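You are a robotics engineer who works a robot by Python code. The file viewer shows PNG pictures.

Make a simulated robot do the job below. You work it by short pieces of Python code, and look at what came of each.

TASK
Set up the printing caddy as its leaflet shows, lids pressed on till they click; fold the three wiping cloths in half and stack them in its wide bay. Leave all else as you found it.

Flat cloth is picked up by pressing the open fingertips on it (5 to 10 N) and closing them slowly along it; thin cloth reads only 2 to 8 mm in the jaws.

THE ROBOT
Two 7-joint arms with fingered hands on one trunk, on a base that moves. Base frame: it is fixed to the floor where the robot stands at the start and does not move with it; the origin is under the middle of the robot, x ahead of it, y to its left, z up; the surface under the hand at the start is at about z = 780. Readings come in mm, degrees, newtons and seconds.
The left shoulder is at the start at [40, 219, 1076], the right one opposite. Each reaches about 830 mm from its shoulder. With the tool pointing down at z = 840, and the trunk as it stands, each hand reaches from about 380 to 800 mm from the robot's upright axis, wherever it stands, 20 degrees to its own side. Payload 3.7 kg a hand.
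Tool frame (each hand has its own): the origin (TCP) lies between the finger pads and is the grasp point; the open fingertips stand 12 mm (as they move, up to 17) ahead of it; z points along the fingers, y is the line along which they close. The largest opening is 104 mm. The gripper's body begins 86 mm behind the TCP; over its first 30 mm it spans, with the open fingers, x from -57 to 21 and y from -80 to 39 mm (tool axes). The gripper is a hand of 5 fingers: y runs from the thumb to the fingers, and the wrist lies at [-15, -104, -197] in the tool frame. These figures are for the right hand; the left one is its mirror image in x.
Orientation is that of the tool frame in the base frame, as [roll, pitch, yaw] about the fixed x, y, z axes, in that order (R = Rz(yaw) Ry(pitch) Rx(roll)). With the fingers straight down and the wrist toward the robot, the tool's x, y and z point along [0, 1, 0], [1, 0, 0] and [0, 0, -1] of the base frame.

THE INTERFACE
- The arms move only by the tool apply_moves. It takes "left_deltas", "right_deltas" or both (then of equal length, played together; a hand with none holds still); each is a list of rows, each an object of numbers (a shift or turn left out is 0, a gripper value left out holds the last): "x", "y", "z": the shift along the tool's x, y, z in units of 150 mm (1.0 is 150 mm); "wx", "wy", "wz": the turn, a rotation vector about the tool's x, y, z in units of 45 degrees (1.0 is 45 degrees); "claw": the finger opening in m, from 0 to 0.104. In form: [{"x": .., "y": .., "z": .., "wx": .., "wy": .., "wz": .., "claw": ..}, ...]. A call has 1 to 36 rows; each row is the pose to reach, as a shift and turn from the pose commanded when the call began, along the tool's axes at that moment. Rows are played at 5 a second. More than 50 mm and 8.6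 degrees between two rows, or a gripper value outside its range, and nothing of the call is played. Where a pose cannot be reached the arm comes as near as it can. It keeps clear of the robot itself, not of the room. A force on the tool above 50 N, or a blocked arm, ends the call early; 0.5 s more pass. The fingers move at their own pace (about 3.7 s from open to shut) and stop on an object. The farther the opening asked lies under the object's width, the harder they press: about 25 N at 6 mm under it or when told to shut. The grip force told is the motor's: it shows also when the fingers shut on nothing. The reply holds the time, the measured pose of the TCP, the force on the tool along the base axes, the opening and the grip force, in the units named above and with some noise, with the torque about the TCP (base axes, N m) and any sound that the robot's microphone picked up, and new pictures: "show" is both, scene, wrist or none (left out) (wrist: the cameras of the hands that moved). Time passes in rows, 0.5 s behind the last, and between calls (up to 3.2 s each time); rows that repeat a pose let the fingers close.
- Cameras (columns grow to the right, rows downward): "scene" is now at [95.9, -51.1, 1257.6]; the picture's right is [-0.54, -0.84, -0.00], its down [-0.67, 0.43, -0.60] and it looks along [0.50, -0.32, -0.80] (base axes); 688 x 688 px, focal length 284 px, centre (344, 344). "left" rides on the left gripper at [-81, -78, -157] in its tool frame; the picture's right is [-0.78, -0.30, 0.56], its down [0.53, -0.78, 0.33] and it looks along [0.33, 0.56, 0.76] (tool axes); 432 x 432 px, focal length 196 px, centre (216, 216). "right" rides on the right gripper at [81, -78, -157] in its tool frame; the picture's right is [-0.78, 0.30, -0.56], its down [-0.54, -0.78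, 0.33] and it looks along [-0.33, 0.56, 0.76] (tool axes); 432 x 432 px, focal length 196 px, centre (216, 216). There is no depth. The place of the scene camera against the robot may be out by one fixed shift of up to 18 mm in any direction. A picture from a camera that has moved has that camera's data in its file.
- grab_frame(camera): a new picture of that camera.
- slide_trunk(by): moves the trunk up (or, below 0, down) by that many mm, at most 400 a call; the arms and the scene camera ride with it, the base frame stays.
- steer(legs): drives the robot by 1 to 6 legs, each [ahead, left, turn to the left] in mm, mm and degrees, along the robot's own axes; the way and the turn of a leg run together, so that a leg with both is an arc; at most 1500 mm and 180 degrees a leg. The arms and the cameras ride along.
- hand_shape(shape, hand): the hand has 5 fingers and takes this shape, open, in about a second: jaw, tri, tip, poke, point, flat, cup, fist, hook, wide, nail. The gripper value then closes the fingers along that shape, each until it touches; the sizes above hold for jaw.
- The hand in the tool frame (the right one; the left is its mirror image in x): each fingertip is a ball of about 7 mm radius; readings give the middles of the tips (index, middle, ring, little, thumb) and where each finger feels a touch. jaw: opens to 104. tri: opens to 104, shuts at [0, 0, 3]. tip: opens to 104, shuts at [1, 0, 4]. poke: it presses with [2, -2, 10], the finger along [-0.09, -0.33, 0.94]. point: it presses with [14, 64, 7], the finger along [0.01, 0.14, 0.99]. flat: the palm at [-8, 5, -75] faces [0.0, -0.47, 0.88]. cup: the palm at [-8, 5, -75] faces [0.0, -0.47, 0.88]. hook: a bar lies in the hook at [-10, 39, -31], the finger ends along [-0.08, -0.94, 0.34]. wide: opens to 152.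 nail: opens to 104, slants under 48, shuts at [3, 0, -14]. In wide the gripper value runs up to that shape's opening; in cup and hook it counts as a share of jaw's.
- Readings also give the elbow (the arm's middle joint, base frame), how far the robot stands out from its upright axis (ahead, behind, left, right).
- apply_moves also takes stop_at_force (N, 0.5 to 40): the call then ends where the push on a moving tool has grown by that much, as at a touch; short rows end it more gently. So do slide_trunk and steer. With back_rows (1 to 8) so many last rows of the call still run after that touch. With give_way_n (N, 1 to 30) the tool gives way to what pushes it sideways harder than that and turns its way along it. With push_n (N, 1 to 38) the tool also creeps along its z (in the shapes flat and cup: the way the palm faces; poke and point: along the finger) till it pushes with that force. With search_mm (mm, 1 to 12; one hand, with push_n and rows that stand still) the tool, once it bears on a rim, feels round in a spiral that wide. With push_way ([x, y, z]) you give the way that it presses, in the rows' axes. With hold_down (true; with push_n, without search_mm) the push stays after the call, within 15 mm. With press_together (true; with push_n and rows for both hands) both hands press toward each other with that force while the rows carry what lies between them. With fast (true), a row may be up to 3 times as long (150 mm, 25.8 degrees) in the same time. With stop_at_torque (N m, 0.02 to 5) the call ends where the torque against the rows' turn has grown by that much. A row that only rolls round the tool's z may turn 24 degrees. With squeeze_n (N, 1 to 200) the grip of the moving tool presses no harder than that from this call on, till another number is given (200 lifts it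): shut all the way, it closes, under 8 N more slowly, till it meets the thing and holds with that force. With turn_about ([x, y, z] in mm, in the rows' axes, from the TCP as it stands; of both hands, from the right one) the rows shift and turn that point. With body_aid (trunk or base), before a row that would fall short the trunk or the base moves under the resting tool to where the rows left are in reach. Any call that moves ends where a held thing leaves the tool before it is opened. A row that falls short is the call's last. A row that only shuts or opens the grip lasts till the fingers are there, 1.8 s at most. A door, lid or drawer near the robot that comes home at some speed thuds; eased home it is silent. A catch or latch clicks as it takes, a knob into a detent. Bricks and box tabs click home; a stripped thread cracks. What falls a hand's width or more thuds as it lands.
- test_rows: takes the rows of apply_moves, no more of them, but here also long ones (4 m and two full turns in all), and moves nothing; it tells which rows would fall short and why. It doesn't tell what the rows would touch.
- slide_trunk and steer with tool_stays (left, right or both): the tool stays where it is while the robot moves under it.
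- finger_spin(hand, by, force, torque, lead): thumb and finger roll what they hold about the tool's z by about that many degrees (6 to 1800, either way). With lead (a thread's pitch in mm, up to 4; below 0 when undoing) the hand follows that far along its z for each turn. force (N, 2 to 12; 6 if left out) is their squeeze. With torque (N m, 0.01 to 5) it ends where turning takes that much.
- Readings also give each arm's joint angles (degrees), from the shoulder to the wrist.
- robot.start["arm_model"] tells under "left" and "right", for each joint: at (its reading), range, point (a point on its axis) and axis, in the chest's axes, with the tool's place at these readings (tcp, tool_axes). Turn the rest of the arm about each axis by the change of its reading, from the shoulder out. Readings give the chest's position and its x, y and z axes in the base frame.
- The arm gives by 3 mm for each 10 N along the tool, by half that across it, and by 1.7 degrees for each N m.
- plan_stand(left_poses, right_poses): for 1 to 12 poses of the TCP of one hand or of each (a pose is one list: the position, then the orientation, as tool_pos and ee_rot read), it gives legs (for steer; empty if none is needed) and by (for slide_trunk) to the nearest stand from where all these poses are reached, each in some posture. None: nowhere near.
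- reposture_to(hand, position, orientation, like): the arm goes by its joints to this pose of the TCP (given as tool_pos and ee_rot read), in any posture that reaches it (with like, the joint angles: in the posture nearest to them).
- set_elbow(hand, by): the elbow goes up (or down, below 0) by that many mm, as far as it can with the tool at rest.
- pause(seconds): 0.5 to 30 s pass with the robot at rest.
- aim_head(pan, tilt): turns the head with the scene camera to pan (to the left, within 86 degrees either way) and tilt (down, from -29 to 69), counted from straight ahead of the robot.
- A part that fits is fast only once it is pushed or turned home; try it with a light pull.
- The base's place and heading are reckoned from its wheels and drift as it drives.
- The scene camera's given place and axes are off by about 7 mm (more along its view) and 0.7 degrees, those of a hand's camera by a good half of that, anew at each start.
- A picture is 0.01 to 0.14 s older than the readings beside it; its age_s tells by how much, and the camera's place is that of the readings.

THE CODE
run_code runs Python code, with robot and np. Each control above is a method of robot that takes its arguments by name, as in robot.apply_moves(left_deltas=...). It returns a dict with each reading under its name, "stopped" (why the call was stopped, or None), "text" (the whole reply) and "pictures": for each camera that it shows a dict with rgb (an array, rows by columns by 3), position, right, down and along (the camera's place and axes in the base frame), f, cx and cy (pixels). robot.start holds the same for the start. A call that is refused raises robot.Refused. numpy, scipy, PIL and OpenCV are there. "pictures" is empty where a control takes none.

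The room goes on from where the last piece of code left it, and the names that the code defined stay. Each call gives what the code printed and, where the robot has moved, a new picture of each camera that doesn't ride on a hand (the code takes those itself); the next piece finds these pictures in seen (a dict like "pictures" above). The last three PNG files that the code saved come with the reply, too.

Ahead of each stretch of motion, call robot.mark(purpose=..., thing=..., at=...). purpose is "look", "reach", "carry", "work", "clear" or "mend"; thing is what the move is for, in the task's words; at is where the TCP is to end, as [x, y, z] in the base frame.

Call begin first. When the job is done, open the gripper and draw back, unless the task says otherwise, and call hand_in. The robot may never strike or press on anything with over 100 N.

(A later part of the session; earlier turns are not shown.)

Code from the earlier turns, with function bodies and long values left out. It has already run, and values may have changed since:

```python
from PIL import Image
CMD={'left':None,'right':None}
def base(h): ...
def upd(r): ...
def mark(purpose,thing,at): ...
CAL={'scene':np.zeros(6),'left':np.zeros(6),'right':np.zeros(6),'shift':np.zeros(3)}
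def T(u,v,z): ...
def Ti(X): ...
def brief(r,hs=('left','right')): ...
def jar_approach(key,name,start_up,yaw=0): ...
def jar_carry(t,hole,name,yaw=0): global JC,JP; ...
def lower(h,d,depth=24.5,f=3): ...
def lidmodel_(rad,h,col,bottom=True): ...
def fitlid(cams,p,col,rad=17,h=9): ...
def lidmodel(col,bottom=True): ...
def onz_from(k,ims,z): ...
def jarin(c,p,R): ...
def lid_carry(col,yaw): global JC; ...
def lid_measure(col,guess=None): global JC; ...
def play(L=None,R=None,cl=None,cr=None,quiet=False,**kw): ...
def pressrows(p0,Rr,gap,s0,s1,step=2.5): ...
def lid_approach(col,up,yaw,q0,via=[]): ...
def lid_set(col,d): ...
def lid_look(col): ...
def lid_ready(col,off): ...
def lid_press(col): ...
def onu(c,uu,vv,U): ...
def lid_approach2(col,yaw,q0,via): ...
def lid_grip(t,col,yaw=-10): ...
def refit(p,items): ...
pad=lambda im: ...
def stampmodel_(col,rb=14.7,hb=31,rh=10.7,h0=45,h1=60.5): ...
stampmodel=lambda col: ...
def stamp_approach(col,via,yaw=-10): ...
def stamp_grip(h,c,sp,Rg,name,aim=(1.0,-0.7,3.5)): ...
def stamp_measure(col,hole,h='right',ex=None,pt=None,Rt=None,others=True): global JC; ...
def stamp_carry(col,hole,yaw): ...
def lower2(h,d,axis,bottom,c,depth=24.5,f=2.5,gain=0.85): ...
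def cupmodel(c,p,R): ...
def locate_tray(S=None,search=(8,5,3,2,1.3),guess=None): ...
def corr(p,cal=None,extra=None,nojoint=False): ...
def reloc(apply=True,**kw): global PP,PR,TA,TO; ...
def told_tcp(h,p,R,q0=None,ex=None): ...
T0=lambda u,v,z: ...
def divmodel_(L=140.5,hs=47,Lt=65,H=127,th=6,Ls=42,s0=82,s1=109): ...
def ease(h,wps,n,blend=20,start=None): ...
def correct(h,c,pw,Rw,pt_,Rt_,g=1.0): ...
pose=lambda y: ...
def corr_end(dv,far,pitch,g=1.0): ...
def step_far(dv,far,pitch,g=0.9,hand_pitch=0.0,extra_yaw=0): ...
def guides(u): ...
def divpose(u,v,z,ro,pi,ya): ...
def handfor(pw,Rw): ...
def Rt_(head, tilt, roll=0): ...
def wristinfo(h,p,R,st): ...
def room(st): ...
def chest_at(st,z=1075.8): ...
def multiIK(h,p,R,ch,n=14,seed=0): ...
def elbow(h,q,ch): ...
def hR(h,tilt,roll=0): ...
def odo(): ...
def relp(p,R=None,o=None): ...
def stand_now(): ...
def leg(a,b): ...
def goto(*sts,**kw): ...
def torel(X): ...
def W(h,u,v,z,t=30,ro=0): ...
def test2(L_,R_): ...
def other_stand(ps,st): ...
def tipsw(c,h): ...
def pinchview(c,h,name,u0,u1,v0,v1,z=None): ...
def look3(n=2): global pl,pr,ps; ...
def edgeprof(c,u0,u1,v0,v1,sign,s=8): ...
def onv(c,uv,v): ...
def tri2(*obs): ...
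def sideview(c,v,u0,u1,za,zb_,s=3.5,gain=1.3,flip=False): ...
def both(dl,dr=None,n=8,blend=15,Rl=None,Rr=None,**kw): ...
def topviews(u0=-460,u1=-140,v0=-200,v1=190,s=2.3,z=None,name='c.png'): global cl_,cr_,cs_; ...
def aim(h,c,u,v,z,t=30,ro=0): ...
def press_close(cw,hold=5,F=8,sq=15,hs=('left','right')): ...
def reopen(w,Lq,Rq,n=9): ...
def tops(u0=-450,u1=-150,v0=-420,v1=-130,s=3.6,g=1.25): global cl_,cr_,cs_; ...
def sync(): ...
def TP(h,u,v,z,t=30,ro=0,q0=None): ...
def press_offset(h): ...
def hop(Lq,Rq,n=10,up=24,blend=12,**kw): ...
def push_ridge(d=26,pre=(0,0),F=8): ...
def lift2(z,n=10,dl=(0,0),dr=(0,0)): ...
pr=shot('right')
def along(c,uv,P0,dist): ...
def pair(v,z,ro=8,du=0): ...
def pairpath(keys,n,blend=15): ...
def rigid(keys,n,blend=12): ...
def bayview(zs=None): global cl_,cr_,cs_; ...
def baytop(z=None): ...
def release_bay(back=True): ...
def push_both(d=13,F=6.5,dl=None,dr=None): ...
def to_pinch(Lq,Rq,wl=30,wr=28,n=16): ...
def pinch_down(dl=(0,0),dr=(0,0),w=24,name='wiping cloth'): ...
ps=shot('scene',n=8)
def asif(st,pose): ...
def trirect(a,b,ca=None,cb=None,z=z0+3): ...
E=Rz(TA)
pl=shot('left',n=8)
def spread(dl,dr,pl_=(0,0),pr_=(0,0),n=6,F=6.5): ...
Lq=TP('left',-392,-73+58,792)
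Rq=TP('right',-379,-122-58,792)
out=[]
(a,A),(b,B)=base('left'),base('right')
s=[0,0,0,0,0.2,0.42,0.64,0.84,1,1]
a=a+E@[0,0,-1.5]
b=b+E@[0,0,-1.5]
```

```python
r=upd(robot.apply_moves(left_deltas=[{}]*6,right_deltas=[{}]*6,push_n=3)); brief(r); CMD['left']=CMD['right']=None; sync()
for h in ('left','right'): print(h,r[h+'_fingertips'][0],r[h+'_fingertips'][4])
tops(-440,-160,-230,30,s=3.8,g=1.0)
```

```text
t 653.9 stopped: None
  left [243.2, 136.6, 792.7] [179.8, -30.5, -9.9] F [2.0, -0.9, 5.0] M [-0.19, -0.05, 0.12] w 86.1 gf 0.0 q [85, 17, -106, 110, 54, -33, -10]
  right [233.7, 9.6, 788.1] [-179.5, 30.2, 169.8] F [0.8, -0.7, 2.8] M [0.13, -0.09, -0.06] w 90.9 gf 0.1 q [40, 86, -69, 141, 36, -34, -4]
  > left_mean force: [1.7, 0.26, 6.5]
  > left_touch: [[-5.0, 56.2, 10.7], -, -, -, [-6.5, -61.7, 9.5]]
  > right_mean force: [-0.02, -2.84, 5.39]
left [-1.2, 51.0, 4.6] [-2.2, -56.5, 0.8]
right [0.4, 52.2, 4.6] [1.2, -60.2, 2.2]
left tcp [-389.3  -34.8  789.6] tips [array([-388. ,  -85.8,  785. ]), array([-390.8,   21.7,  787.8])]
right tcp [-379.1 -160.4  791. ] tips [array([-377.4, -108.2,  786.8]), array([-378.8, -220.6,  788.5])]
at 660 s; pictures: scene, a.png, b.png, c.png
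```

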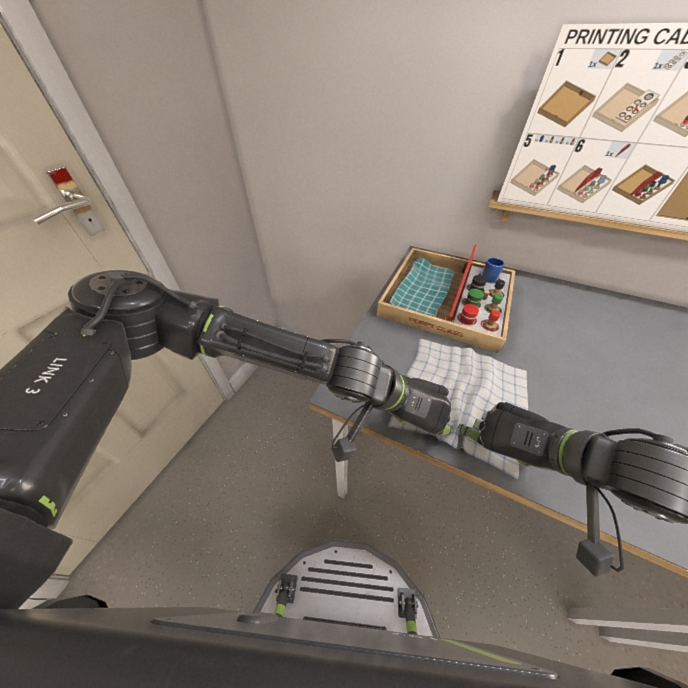

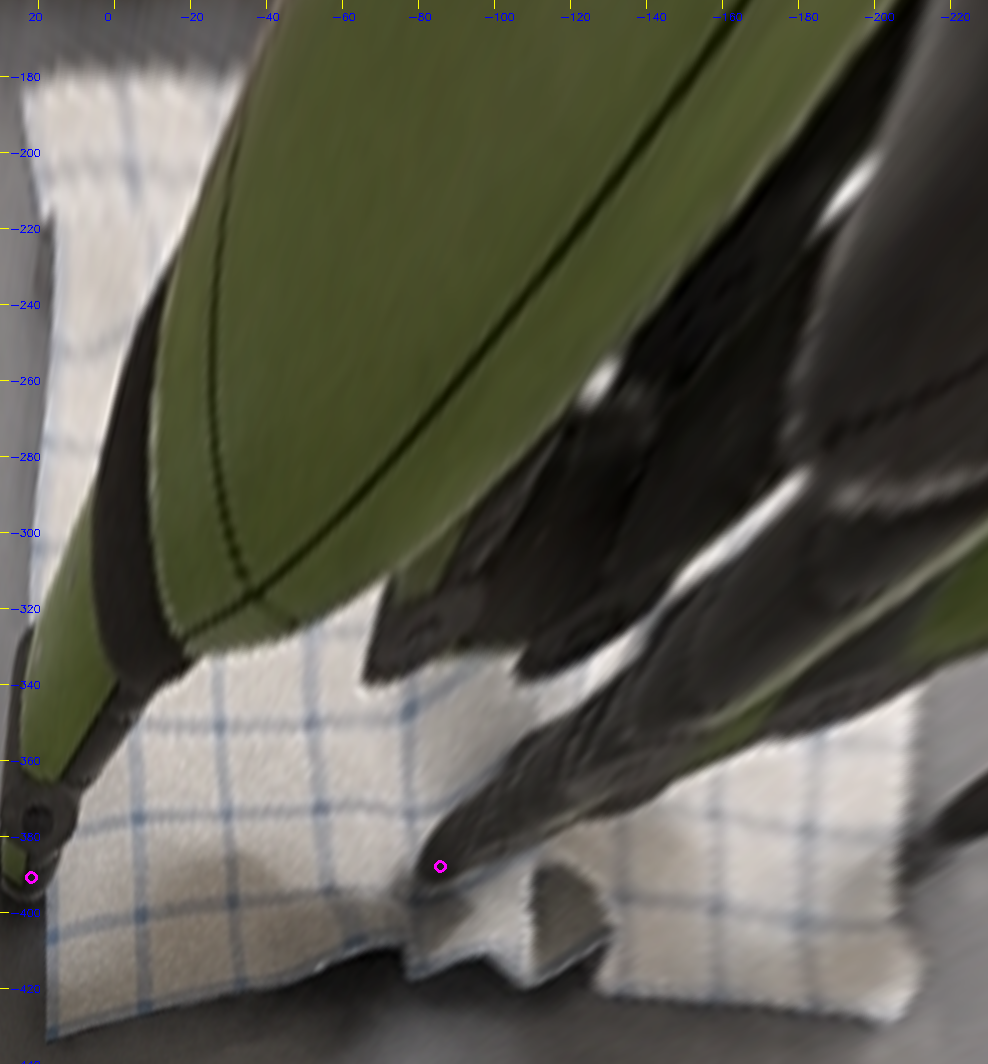

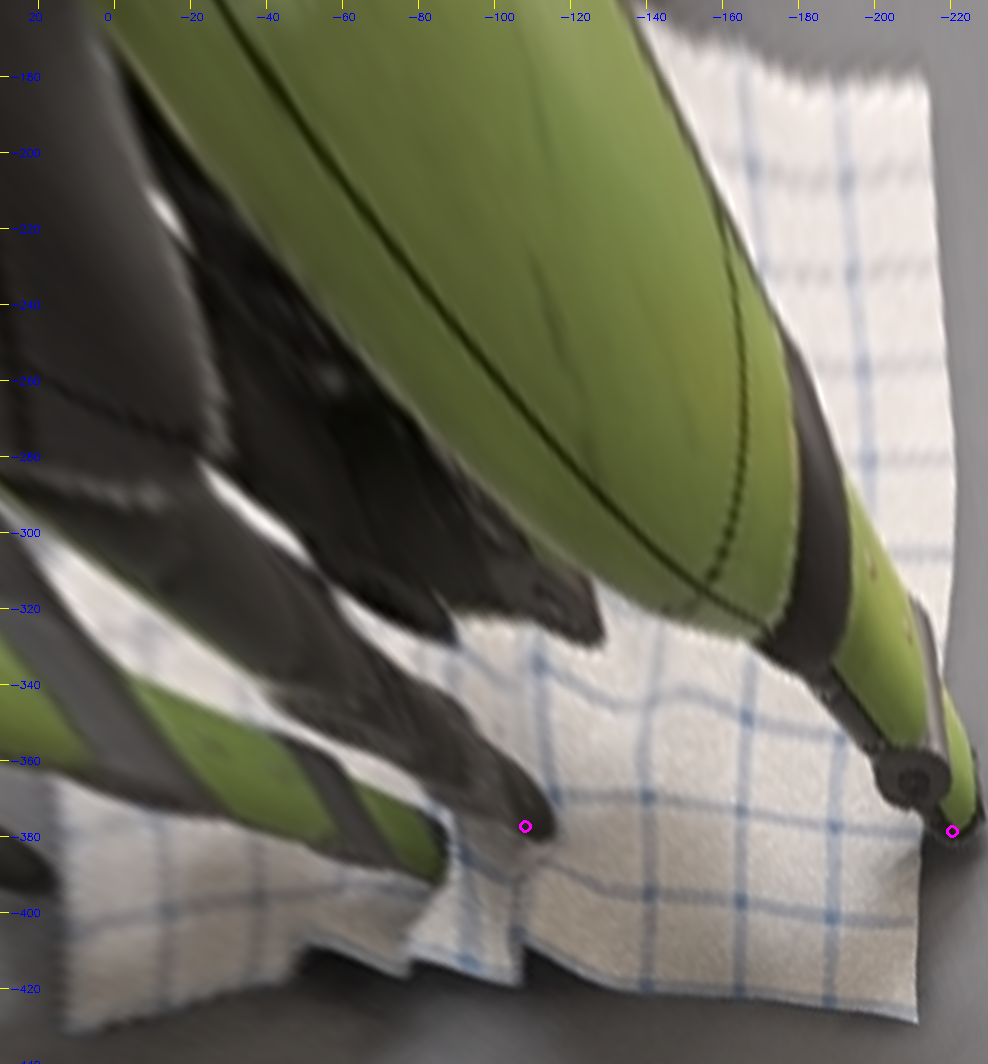

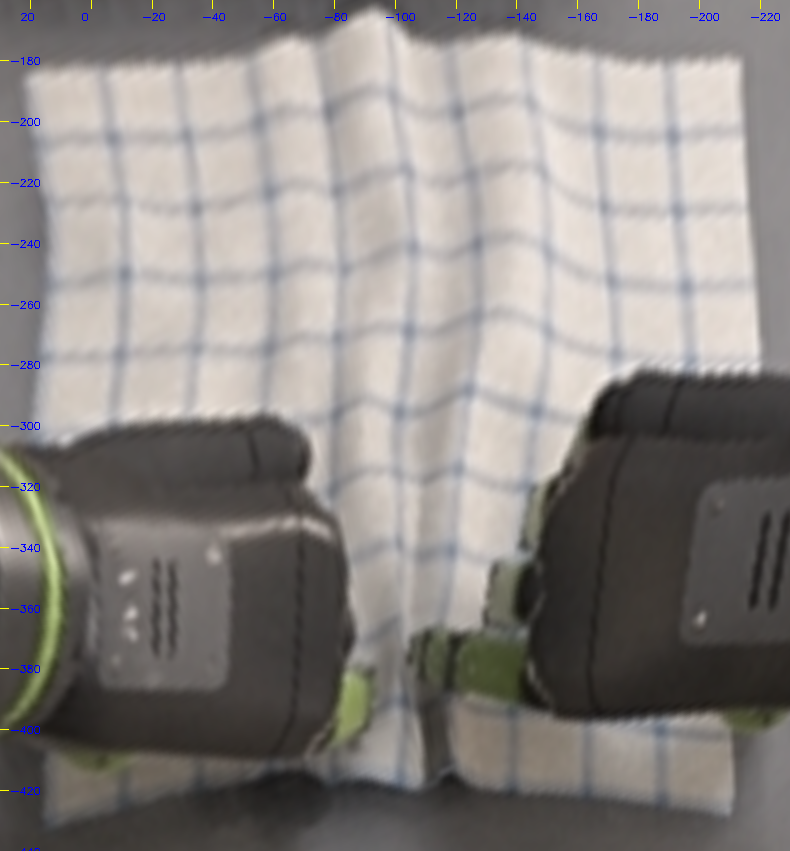

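```python
Lq=TP('left',-228,-76+58,792); Rq=TP('right',-214,-131-58,792)
sync(); out=[]
for h,q,sg in (('left',Lq,1),('right',Rq,-1)):
    a,A=base(h); off=press_offset(h); top=a+E@[0,0,16]; top2=a+E@[12,12*sg,34]
    P_=ease(h,[(top,A),(top2,A),(np.r_[q[0][:2],top2[2]-4],q[1]),q],12,blend=10)
    out.append([(p-off*min(1,(i+1)/2),R) for i,(p,R) in enumerate(P_)])
r=test2(*out)
mark('reach','white wiping cloth',Lq[0])
r=play(L=out[0],R=out[1],cl=104,cr=104); sync(); tops(-440,-160,-230,30,s=3.8,g=1.0)
```

```text
every row is in reach
left fingertips at the last pose, as now bent (base frame): [[397.0, 75.0, 791.0], [389.0, 131.0, 840.0], [399.0, 133.0, 855.0], [406.0, 132.0, 866.0], [411.0, 180.0, 792.0]]
right fingertips at the last pose, as now bent (base frame): [[399.0, 1.0, 783.0], [372.0, -48.0, 833.0], [381.0, -53.0, 848.0], [387.0, -55.0, 859.0], [377.0, -106.0, 785.0]]
!!  left ended 4.5 mm off
t 665.2 stopped: None
  left [403.7, 125.2, 794.0] [-179.6, -29.8, -10.3] F [-0.3, 0.4, 0.2] M [-0.03, -0.04, 0.03] w 97.8 gf 0.0 q [82, 3, -99, 66, 104, -34, -67]
  right [388.5, -47.6, 786.7] [-179.1, 29.5, 170.0] F [-0.5, 0.0, 0.4] M [-0.01, -0.06, -0.02] w 93.6 gf 0.0 q [48, 75, -61, 107, 83, -36, -53]
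left tcp [-228.8  -17.2  790.7] tips [array([-227.2,  -75.6,  787.2]), array([-228. ,   42.9,  790. ])]
right tcp [-215.2 -189.7  790.8] tips [array([-215. , -131.6,  788.8]), array([-214.9, -249.9,  788.7])]
at 671 s; pictures: scene, a.png, b.png, c.png
```

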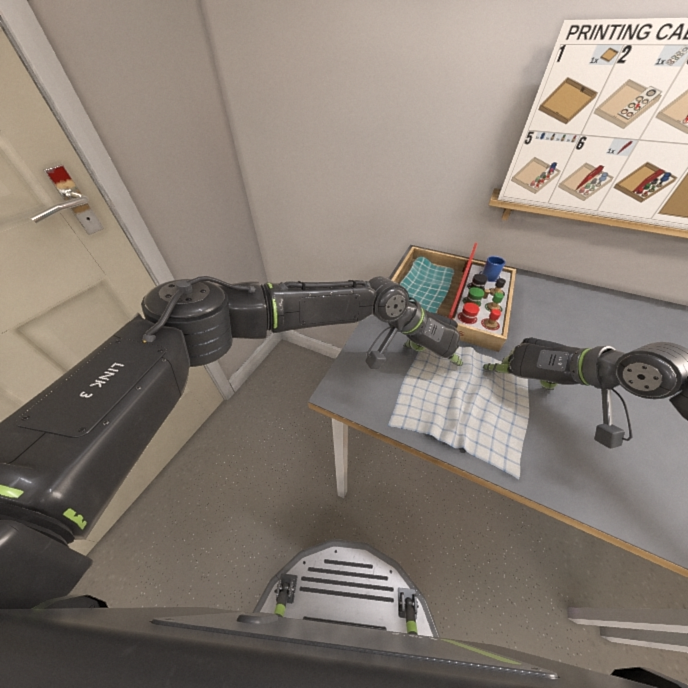

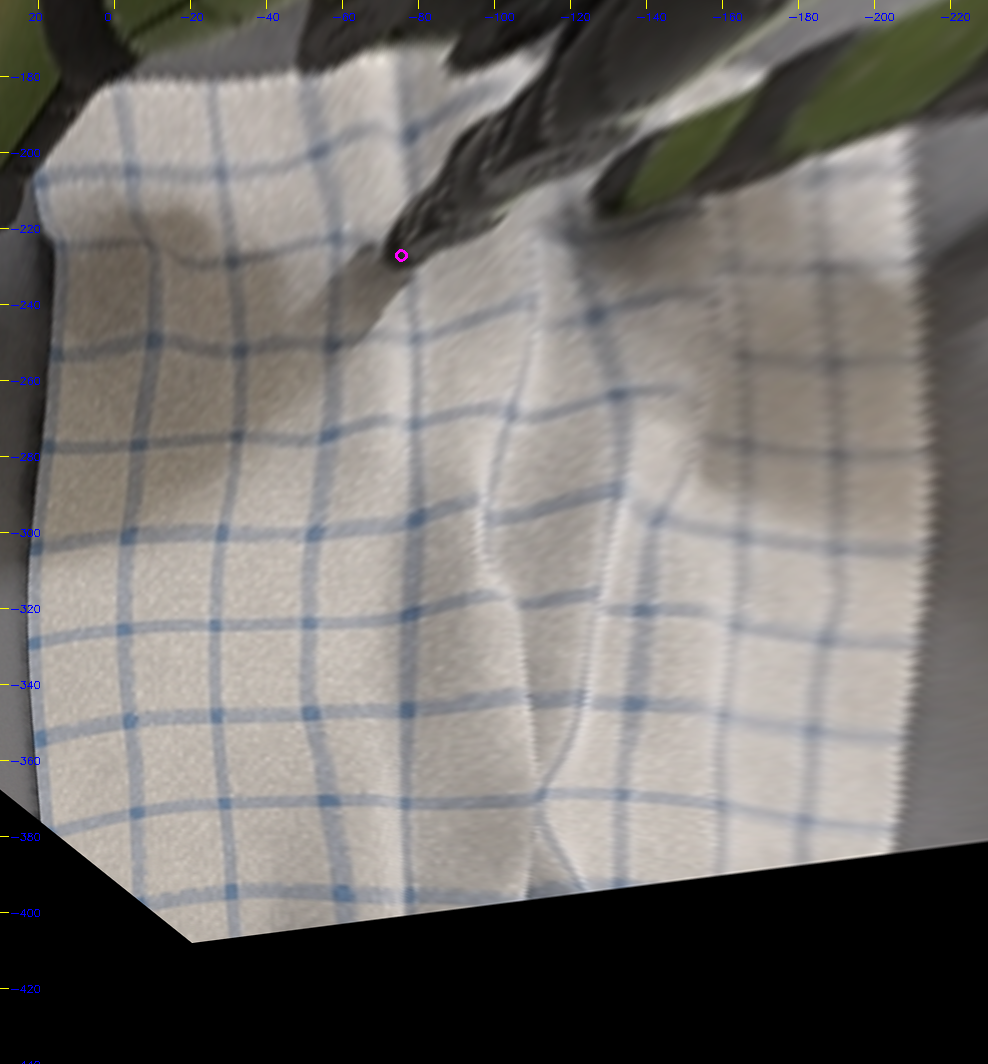

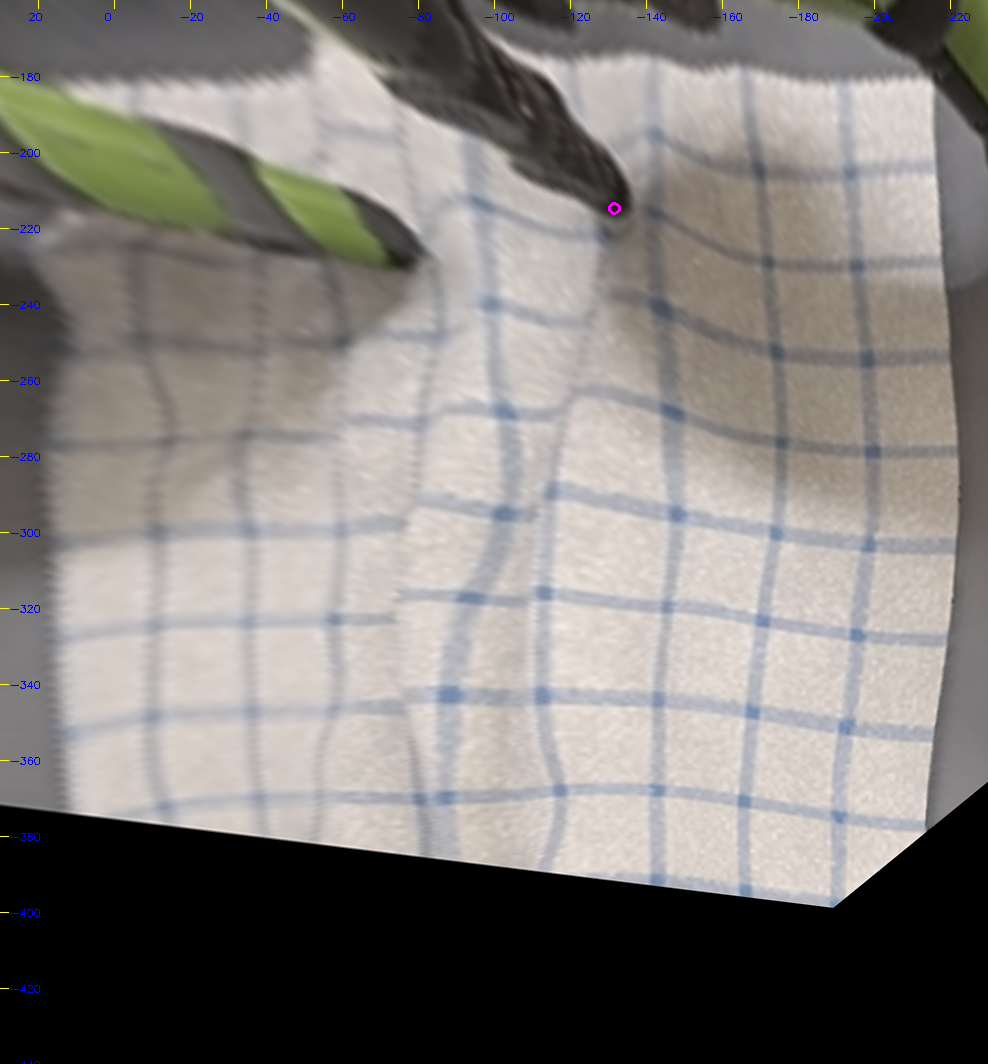

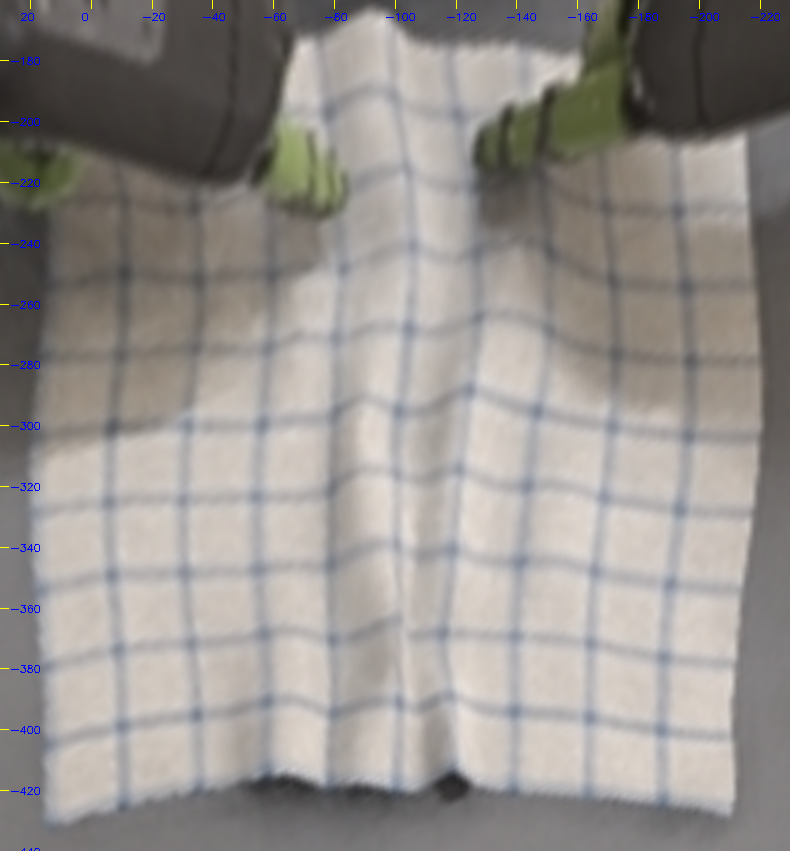

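```python
mark('work','white wiping cloth',T(-226,-35,790))
sync(); (a,A),(b,B)=base('left'),base('right')
s=[0,0,0,0.18,0.4,0.62,0.82,1,1]
r=play(L=[(a+E@[0,-18*x,0],A) for x in s],R=[(b+E@[0,19*x,0],B) for x in s],push_n=3.2); sync()
for h in ('left','right'): print(h,r[h+'_fingertips'][0],r[h+'_fingertips'][4])
tops(-440,-160,-230,30,s=3.8,g=1.0)
```

```text
t 674.1 stopped: None
  left [402.7, 107.4, 790.9] [-179.8, -29.8, -10.1] F [-0.2, 1.9, 2.4] M [-0.09, 0.01, 0.01] w 98.6 gf 0.1 q [82, 0, -99, 64, 102, -34, -66]
  right [393.1, -28.7, 784.8] [-179.5, 29.5, 169.8] F [0.1, -0.9, 2.7] M [0.1, -0.06, -0.03] w 97.9 gf 0.0 q [48, 72, -61, 106, 79, -37, -49]
left [0.7, 61.1, 1.4] [0.1, -60.1, 1.4]
right [0.5, 58.1, 1.6] [1.2, -60.2, 2.2]
left tcp [-227.1  -35.8  788.2] tips [array([-225.9,  -96.9,  787. ]), array([-226.3,   24.3,  787.3])]
right tcp [-214.3 -170.6  789.1] tips [array([-214.1, -112.5,  787.4]), array([-214.1, -230.8,  786.6])]
at 676 s; pictures: scene, a.png, b.png, c.png
```

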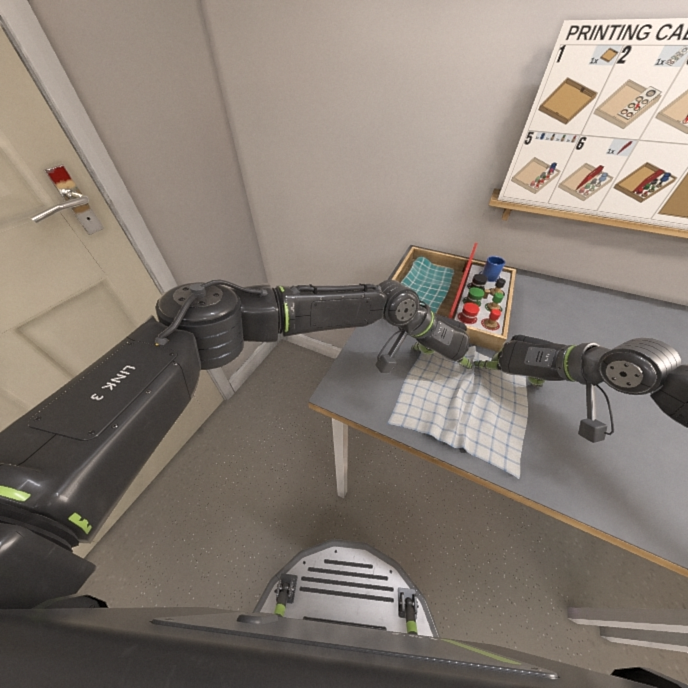

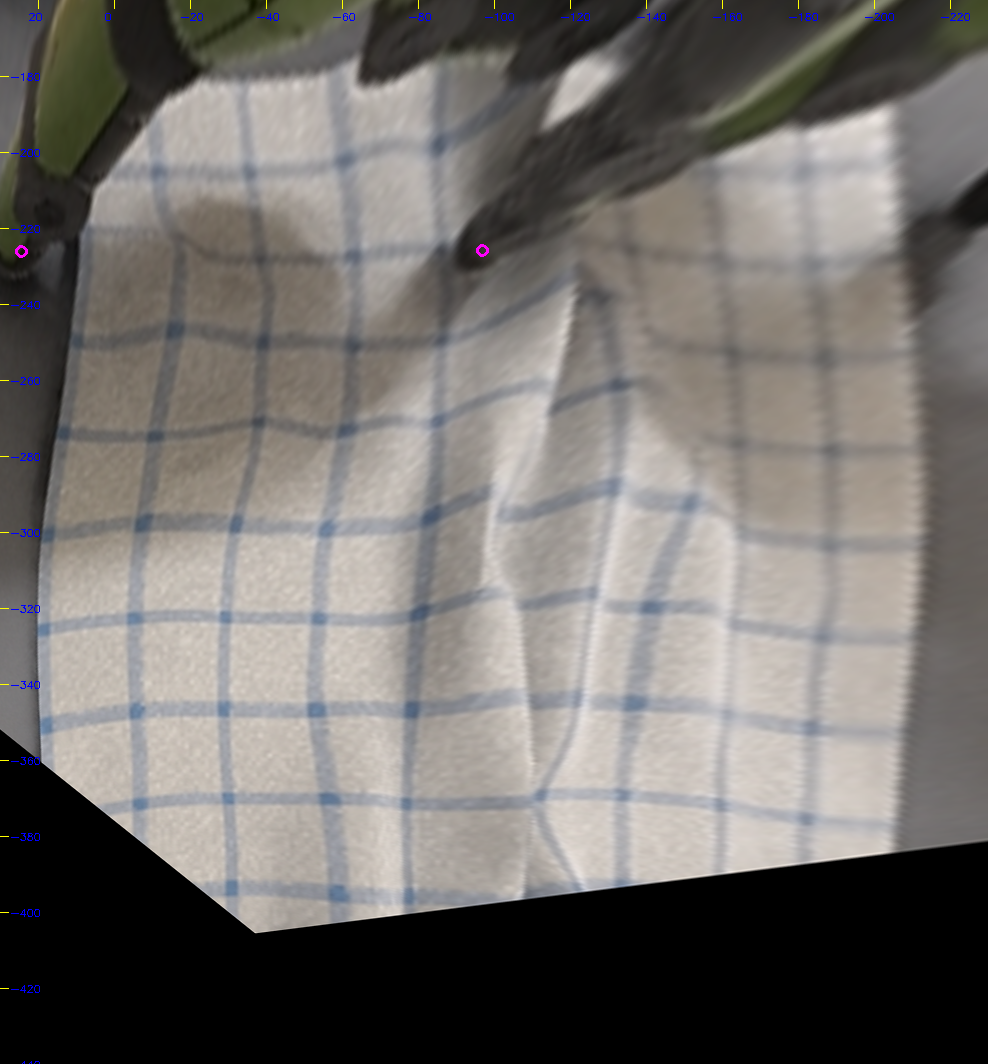

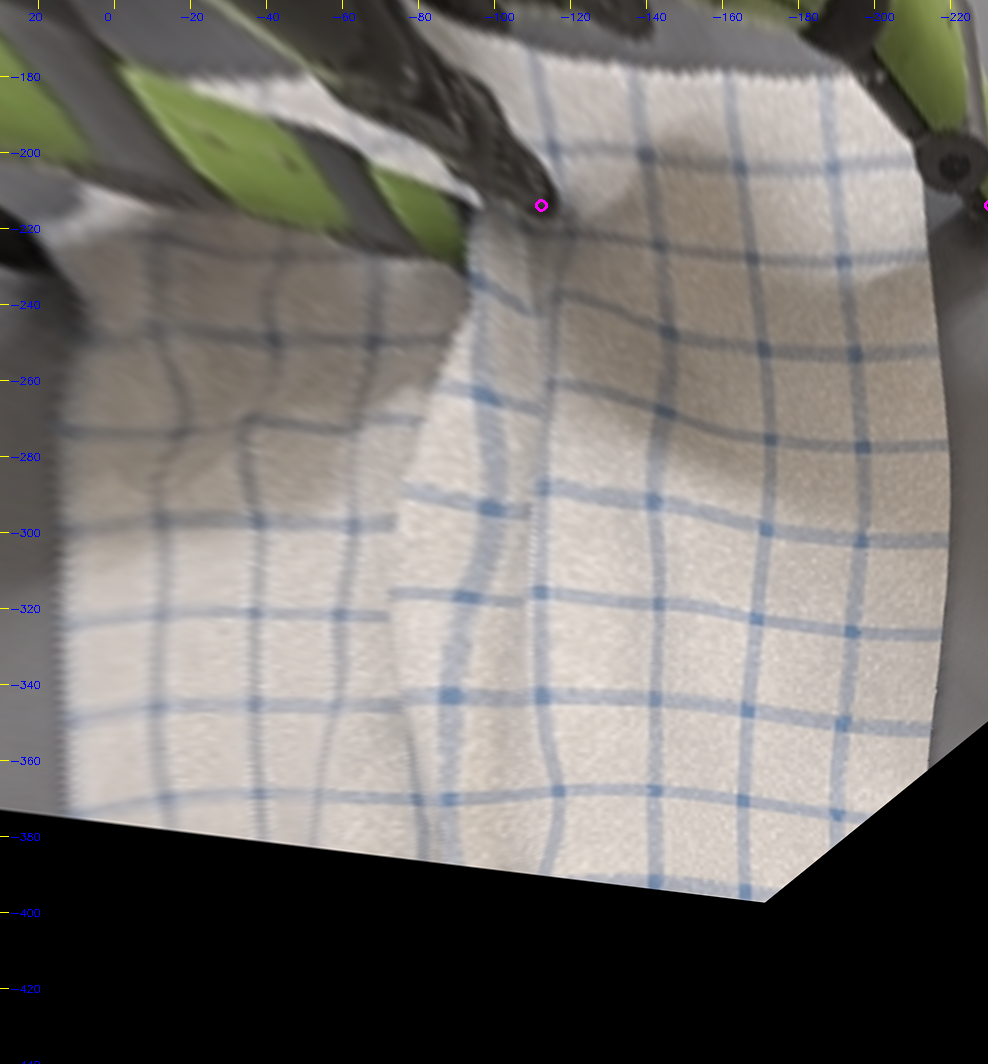

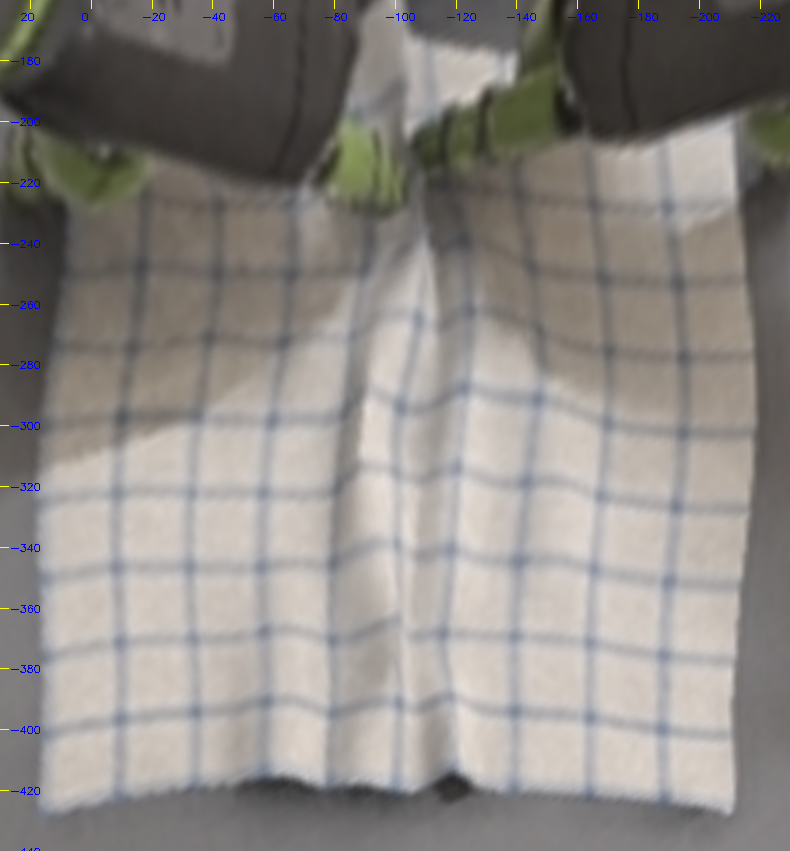

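```python
Lq=TP('left',-379,-99,818); Rq=TP('right',-212,-104,820)
sync(); out=[]; n=16
for h,q in (('left',Lq),('right',Rq)):
    a,A=base(h); off=press_offset(h); sg=1 if h=='left' else -1
    top0=a+E@[0,0,14]; top=a+E@[0,6*sg,38]
    if h=='left':
        via=E.T@(q[0]-top); via=top+E@[via[0]*0.85,0,2]; P_=ease(h,[(top0,A),(top,A),(via,q[1]),q],n,blend=14)
    else:
        P_=ease(h,[(top0,A),(top,A)],5,blend=6)+ease(h,[(np.r_[q[0][:2],top[2]],q[1]),q],n-5,blend=6,start=(top,A))
    out.append([(p-off*min(1,(i+1)/2),R) for i,(p,R) in enumerate(P_)])
print(np.round([np.r_[Ti(p),Ti(q)] for (p,_),(q,_) in zip(*out)]))
r=test2(*out)
mark('reach','white wiping cloth',Lq[0])
r=play(L=out[0],R=out[1],cl=[104]*2+[30]*(n-2),cr=[104]*2+[30]*(n-2)); sync(); tops(-440,-160,-230,30,s=3.8,g=1.0)
```

```text
[[-226.  -36.  797. -211. -172.  791.]
 [-226.  -35.  808. -211. -173.  801.]
 [-226.  -32.  821. -211. -175.  810.]
 [-239.  -30.  831. -211. -177.  819.]
 [-256.  -30.  831. -211. -179.  825.]
 [-274.  -30.  831. -211. -175.  825.]
 [-292.  -30.  831. -211. -169.  825.]
 [-309.  -30.  832. -211. -161.  825.]
 [-327.  -30.  832. -211. -153.  825.]
 [-344.  -30.  832. -211. -144.  825.]
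 [-358.  -40.  831. -211. -136.  825.]
 [-364.  -56.  829. -211. -127.  825.]
 [-370.  -72.  826. -210. -119.  825.]
 [-374.  -85.  824. -210. -111.  824.]
 [-377.  -94.  823. -210. -106.  821.]
 [-379.  -99.  822. -210. -106.  818.]]
every row is in reach
left fingertips at the last pose, as now bent (base frame): [[231.0, 14.0, 821.0], [226.0, 79.0, 867.0], [236.0, 80.0, 883.0], [242.0, 80.0, 894.0], [252.0, 131.0, 821.0]]
right fingertips at the last pose, as now bent (base frame): [[417.0, 94.0, 815.0], [389.0, 35.0, 863.0], [398.0, 30.0, 878.0], [404.0, 28.0, 889.0], [395.0, -23.0, 816.0]]
t 679.5 stopped: None
  left [240.9, 72.6, 821.8] [179.9, -30.0, -10.0] F [-0.4, 0.1, 0.2] M [0.0, -0.05, 0.04] w 29.3 gf 0.0 q [90, 6, -104, 105, 57, -36, -4]
  right [405.8, 35.4, 816.7] [-179.6, 29.8, 169.8] F [-0.3, -0.3, 0.4] M [0.01, -0.03, 0.02] w 31.0 gf 0.0 q [54, 62, -60, 108, 69, -47, -36]
left tcp [-379.6  -97.7  819. ] tips [array([-378.9, -120.4,  815.3]), array([-377.9,  -74.8,  816. ])]
right tcp [-213.  -105.5  821. ] tips [array([-211.6,  -83.3,  817.7]), array([-211.5, -128.7,  818.5])]
at 680 s; pictures: scene, a.png, b.png, c.png
```

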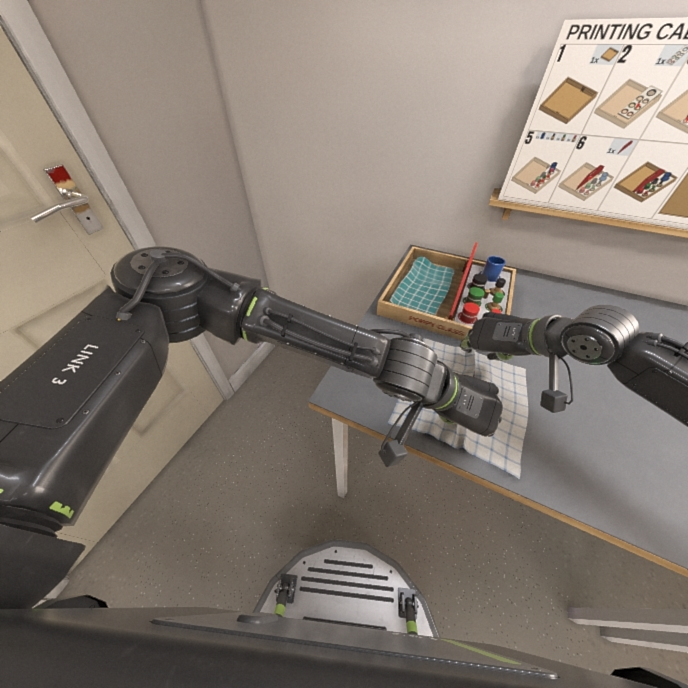

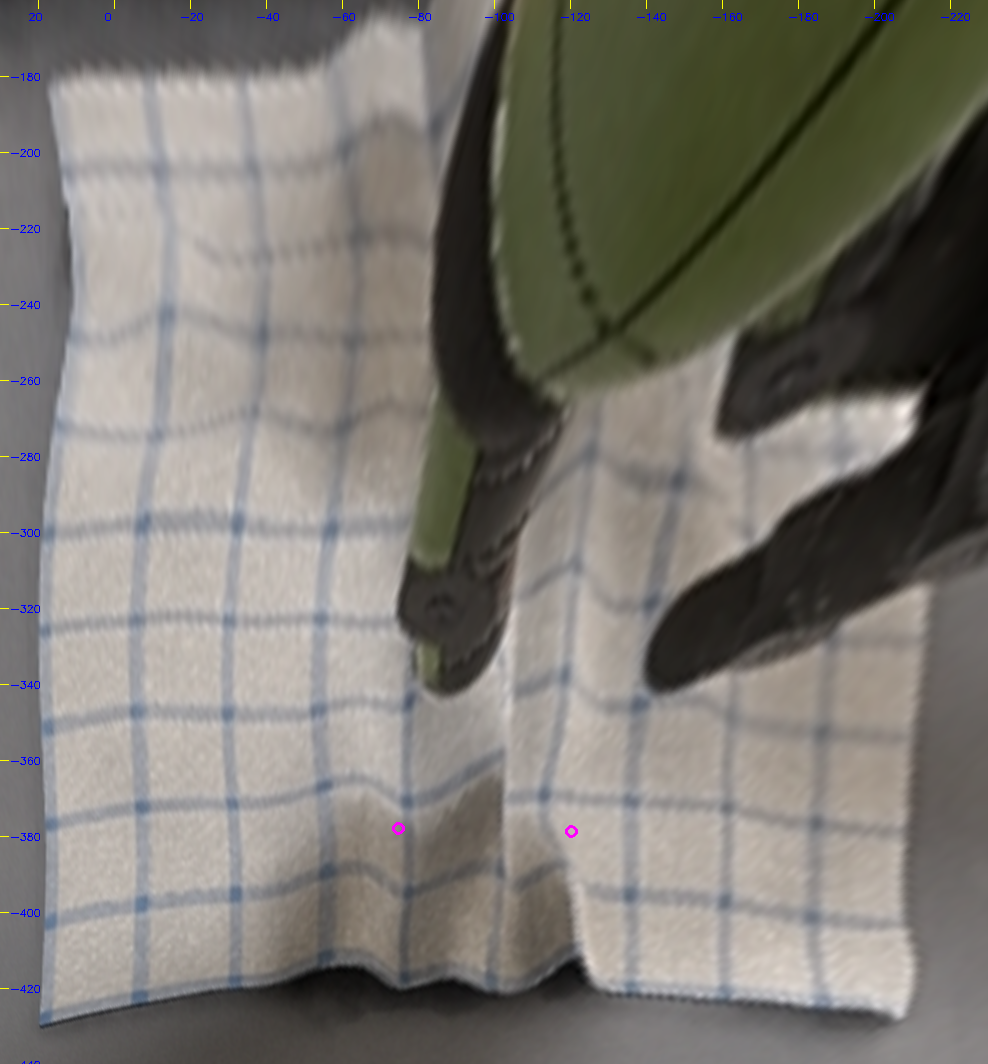

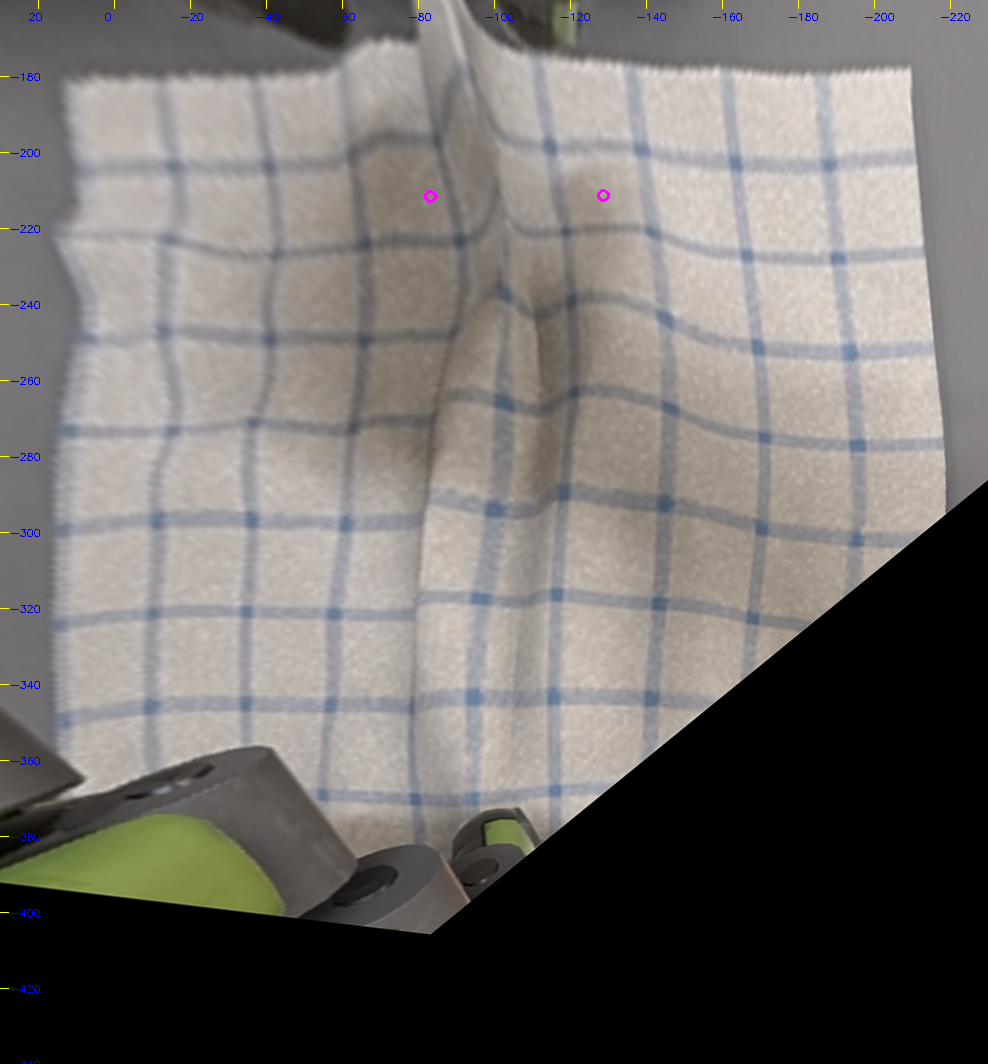

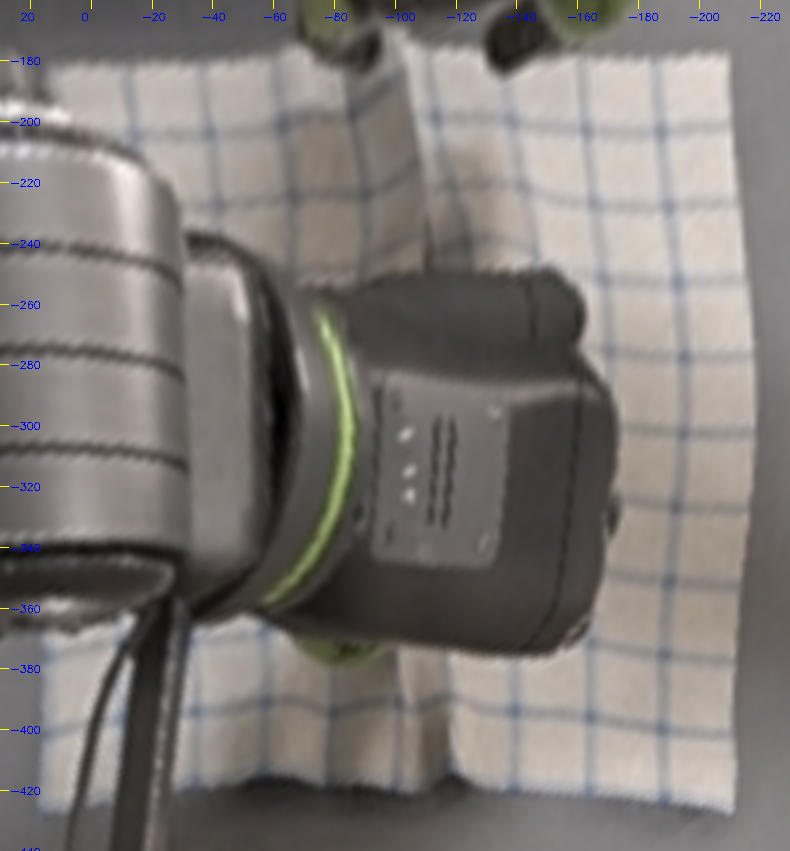

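```python
r=pinch_down((4,2),(1,3),24,'white wiping cloth')
cl_=corr(pl,CAL); cr_=corr(pr,CAL); print(Ti(cl_['tp']),Ti(cr_['tp']))
```

```text
t 683.3 stopped: None
  left [249.0, 72.7, 794.7] [179.5, -30.3, -9.8] F [1.0, 0.6, 7.2] M [-0.07, -0.03, 0.04] w 10.2 gf 15.4 q [86, 5, -106, 102, 54, -33, -5]
  right [410.4, 39.2, 787.9] [-179.9, 30.1, 169.6] F [0.8, -0.6, 7.5] M [0.09, -0.06, 0.01] w 11.0 gf 14.8 q [51, 60, -61, 105, 66, -43, -37]
  > left_mean force: [-0.5, 0.76, 4.33]
  > left_touch: [[-7.1, 7.5, 11.7], -, -, -, -]
  > right_mean force: [-0.65, -0.12, 4.05]
  > right_touch: [[5.5, 8.0, 10.5], -, -, -, -]
left [-3.4, 6.6, 2.0] [-2.8, -7.2, 1.6]
right [3.5, 7.2, 2.1] [1.0, -7.0, 0.9]
a.png origin 170 200 scale 7
b.png origin 100 150 scale 5.5
[-371.7  -96.2  791.6] [-208.8 -101.1  792.3]
at 683 s; pictures: scene, a.png, b.png
```

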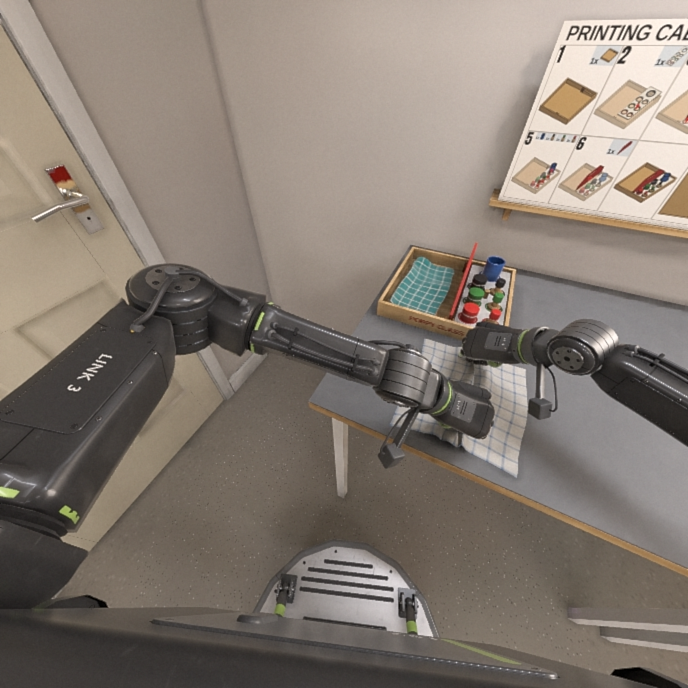

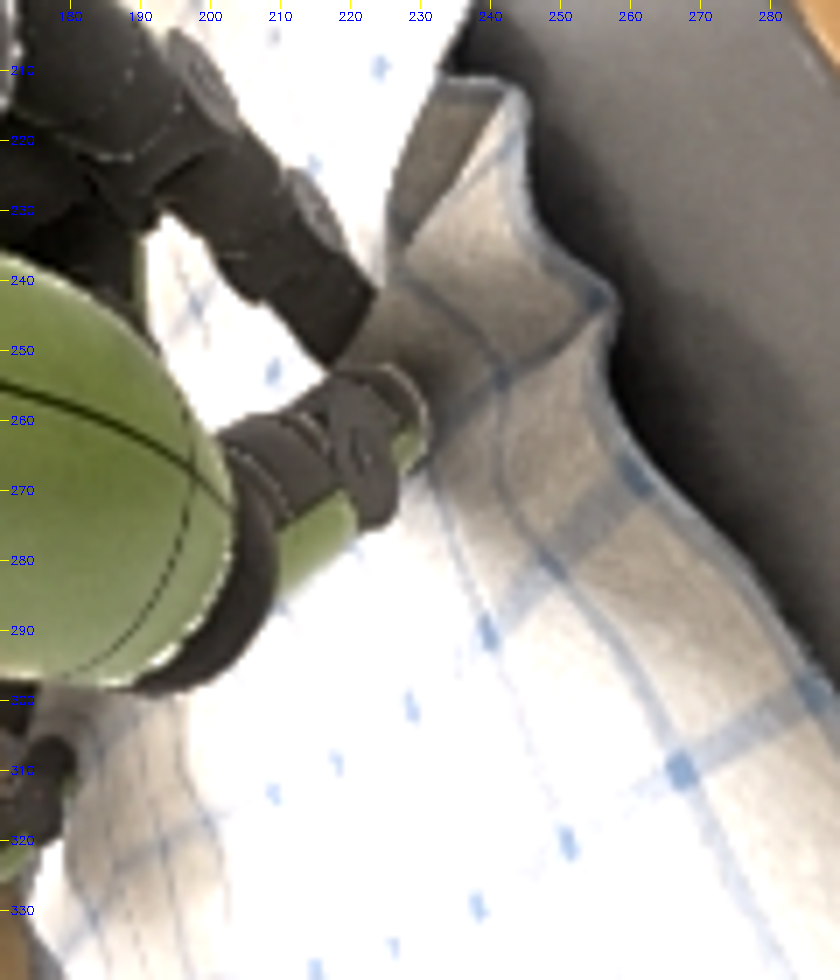

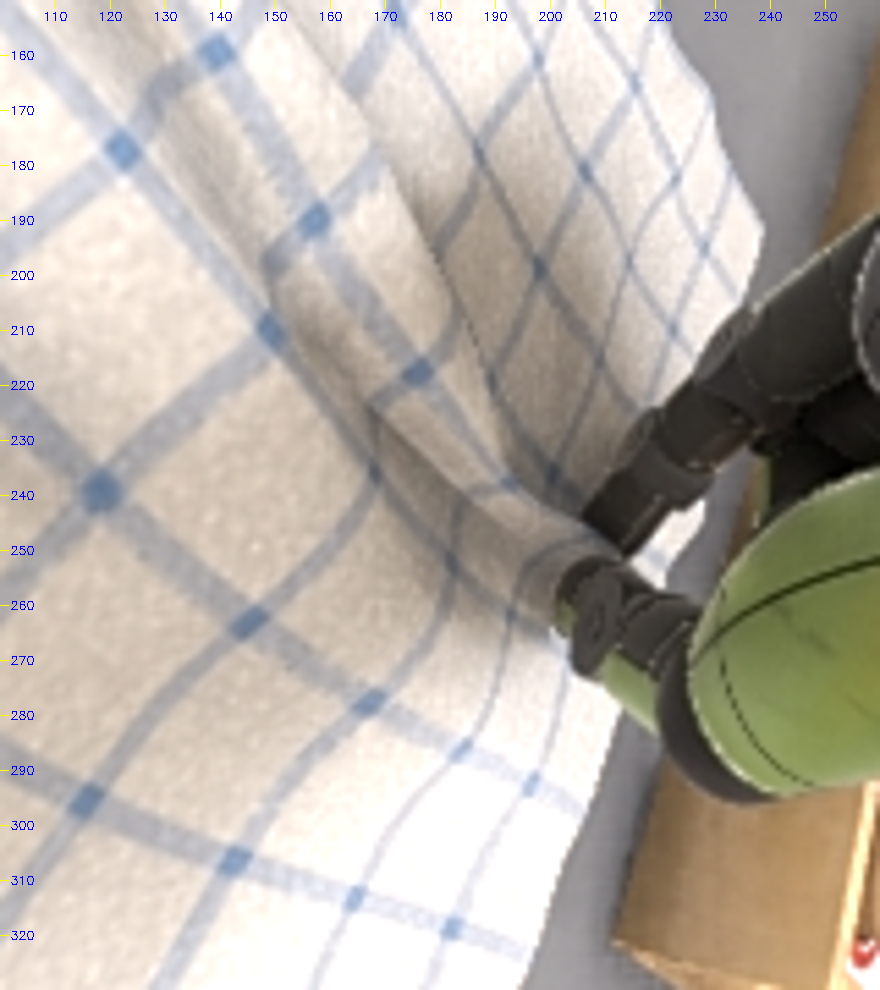

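```python
Lp,Rp=lift2(988,n=13)
mark('carry','white wiping cloth',Lp[-1][0])
r=play(L=Lp,R=Rp); sync(); look3(4)
cl_=corr(pl,CAL); cr_=corr(pr,CAL); cs_=corr(ps,CAL); print(Ti(cl_['tp']),Ti(cr_['tp']))
Image.fromarray(sideview(cr_,-104,-450,-130,800,1020,s=3.4,gain=1.2)).save('c.png')
```

```text
!!  left ended 4.3 mm off
t 686.3 stopped: None
  left [248.4, 71.7, 991.7] [179.9, -30.0, -10.1] F [-0.1, 0.3, 0.1] M [-0.02, -0.02, 0.02] w 5.8 gf 6.8 q [108, 7, -91, 102, 89, -44, -18]
  right [411.1, 38.9, 986.8] [-179.9, 29.6, 169.5] F [-0.2, -0.4, 0.2] M [0.03, -0.01, 0.02] w 8.6 gf 6.7 q [73, 58, -51, 106, 82, -71, -35]
[-371.1  -97.5  988.9] [-209.5 -102.3  989.4]
at 687 s; pictures: scene, a.png, b.png, c.png
```

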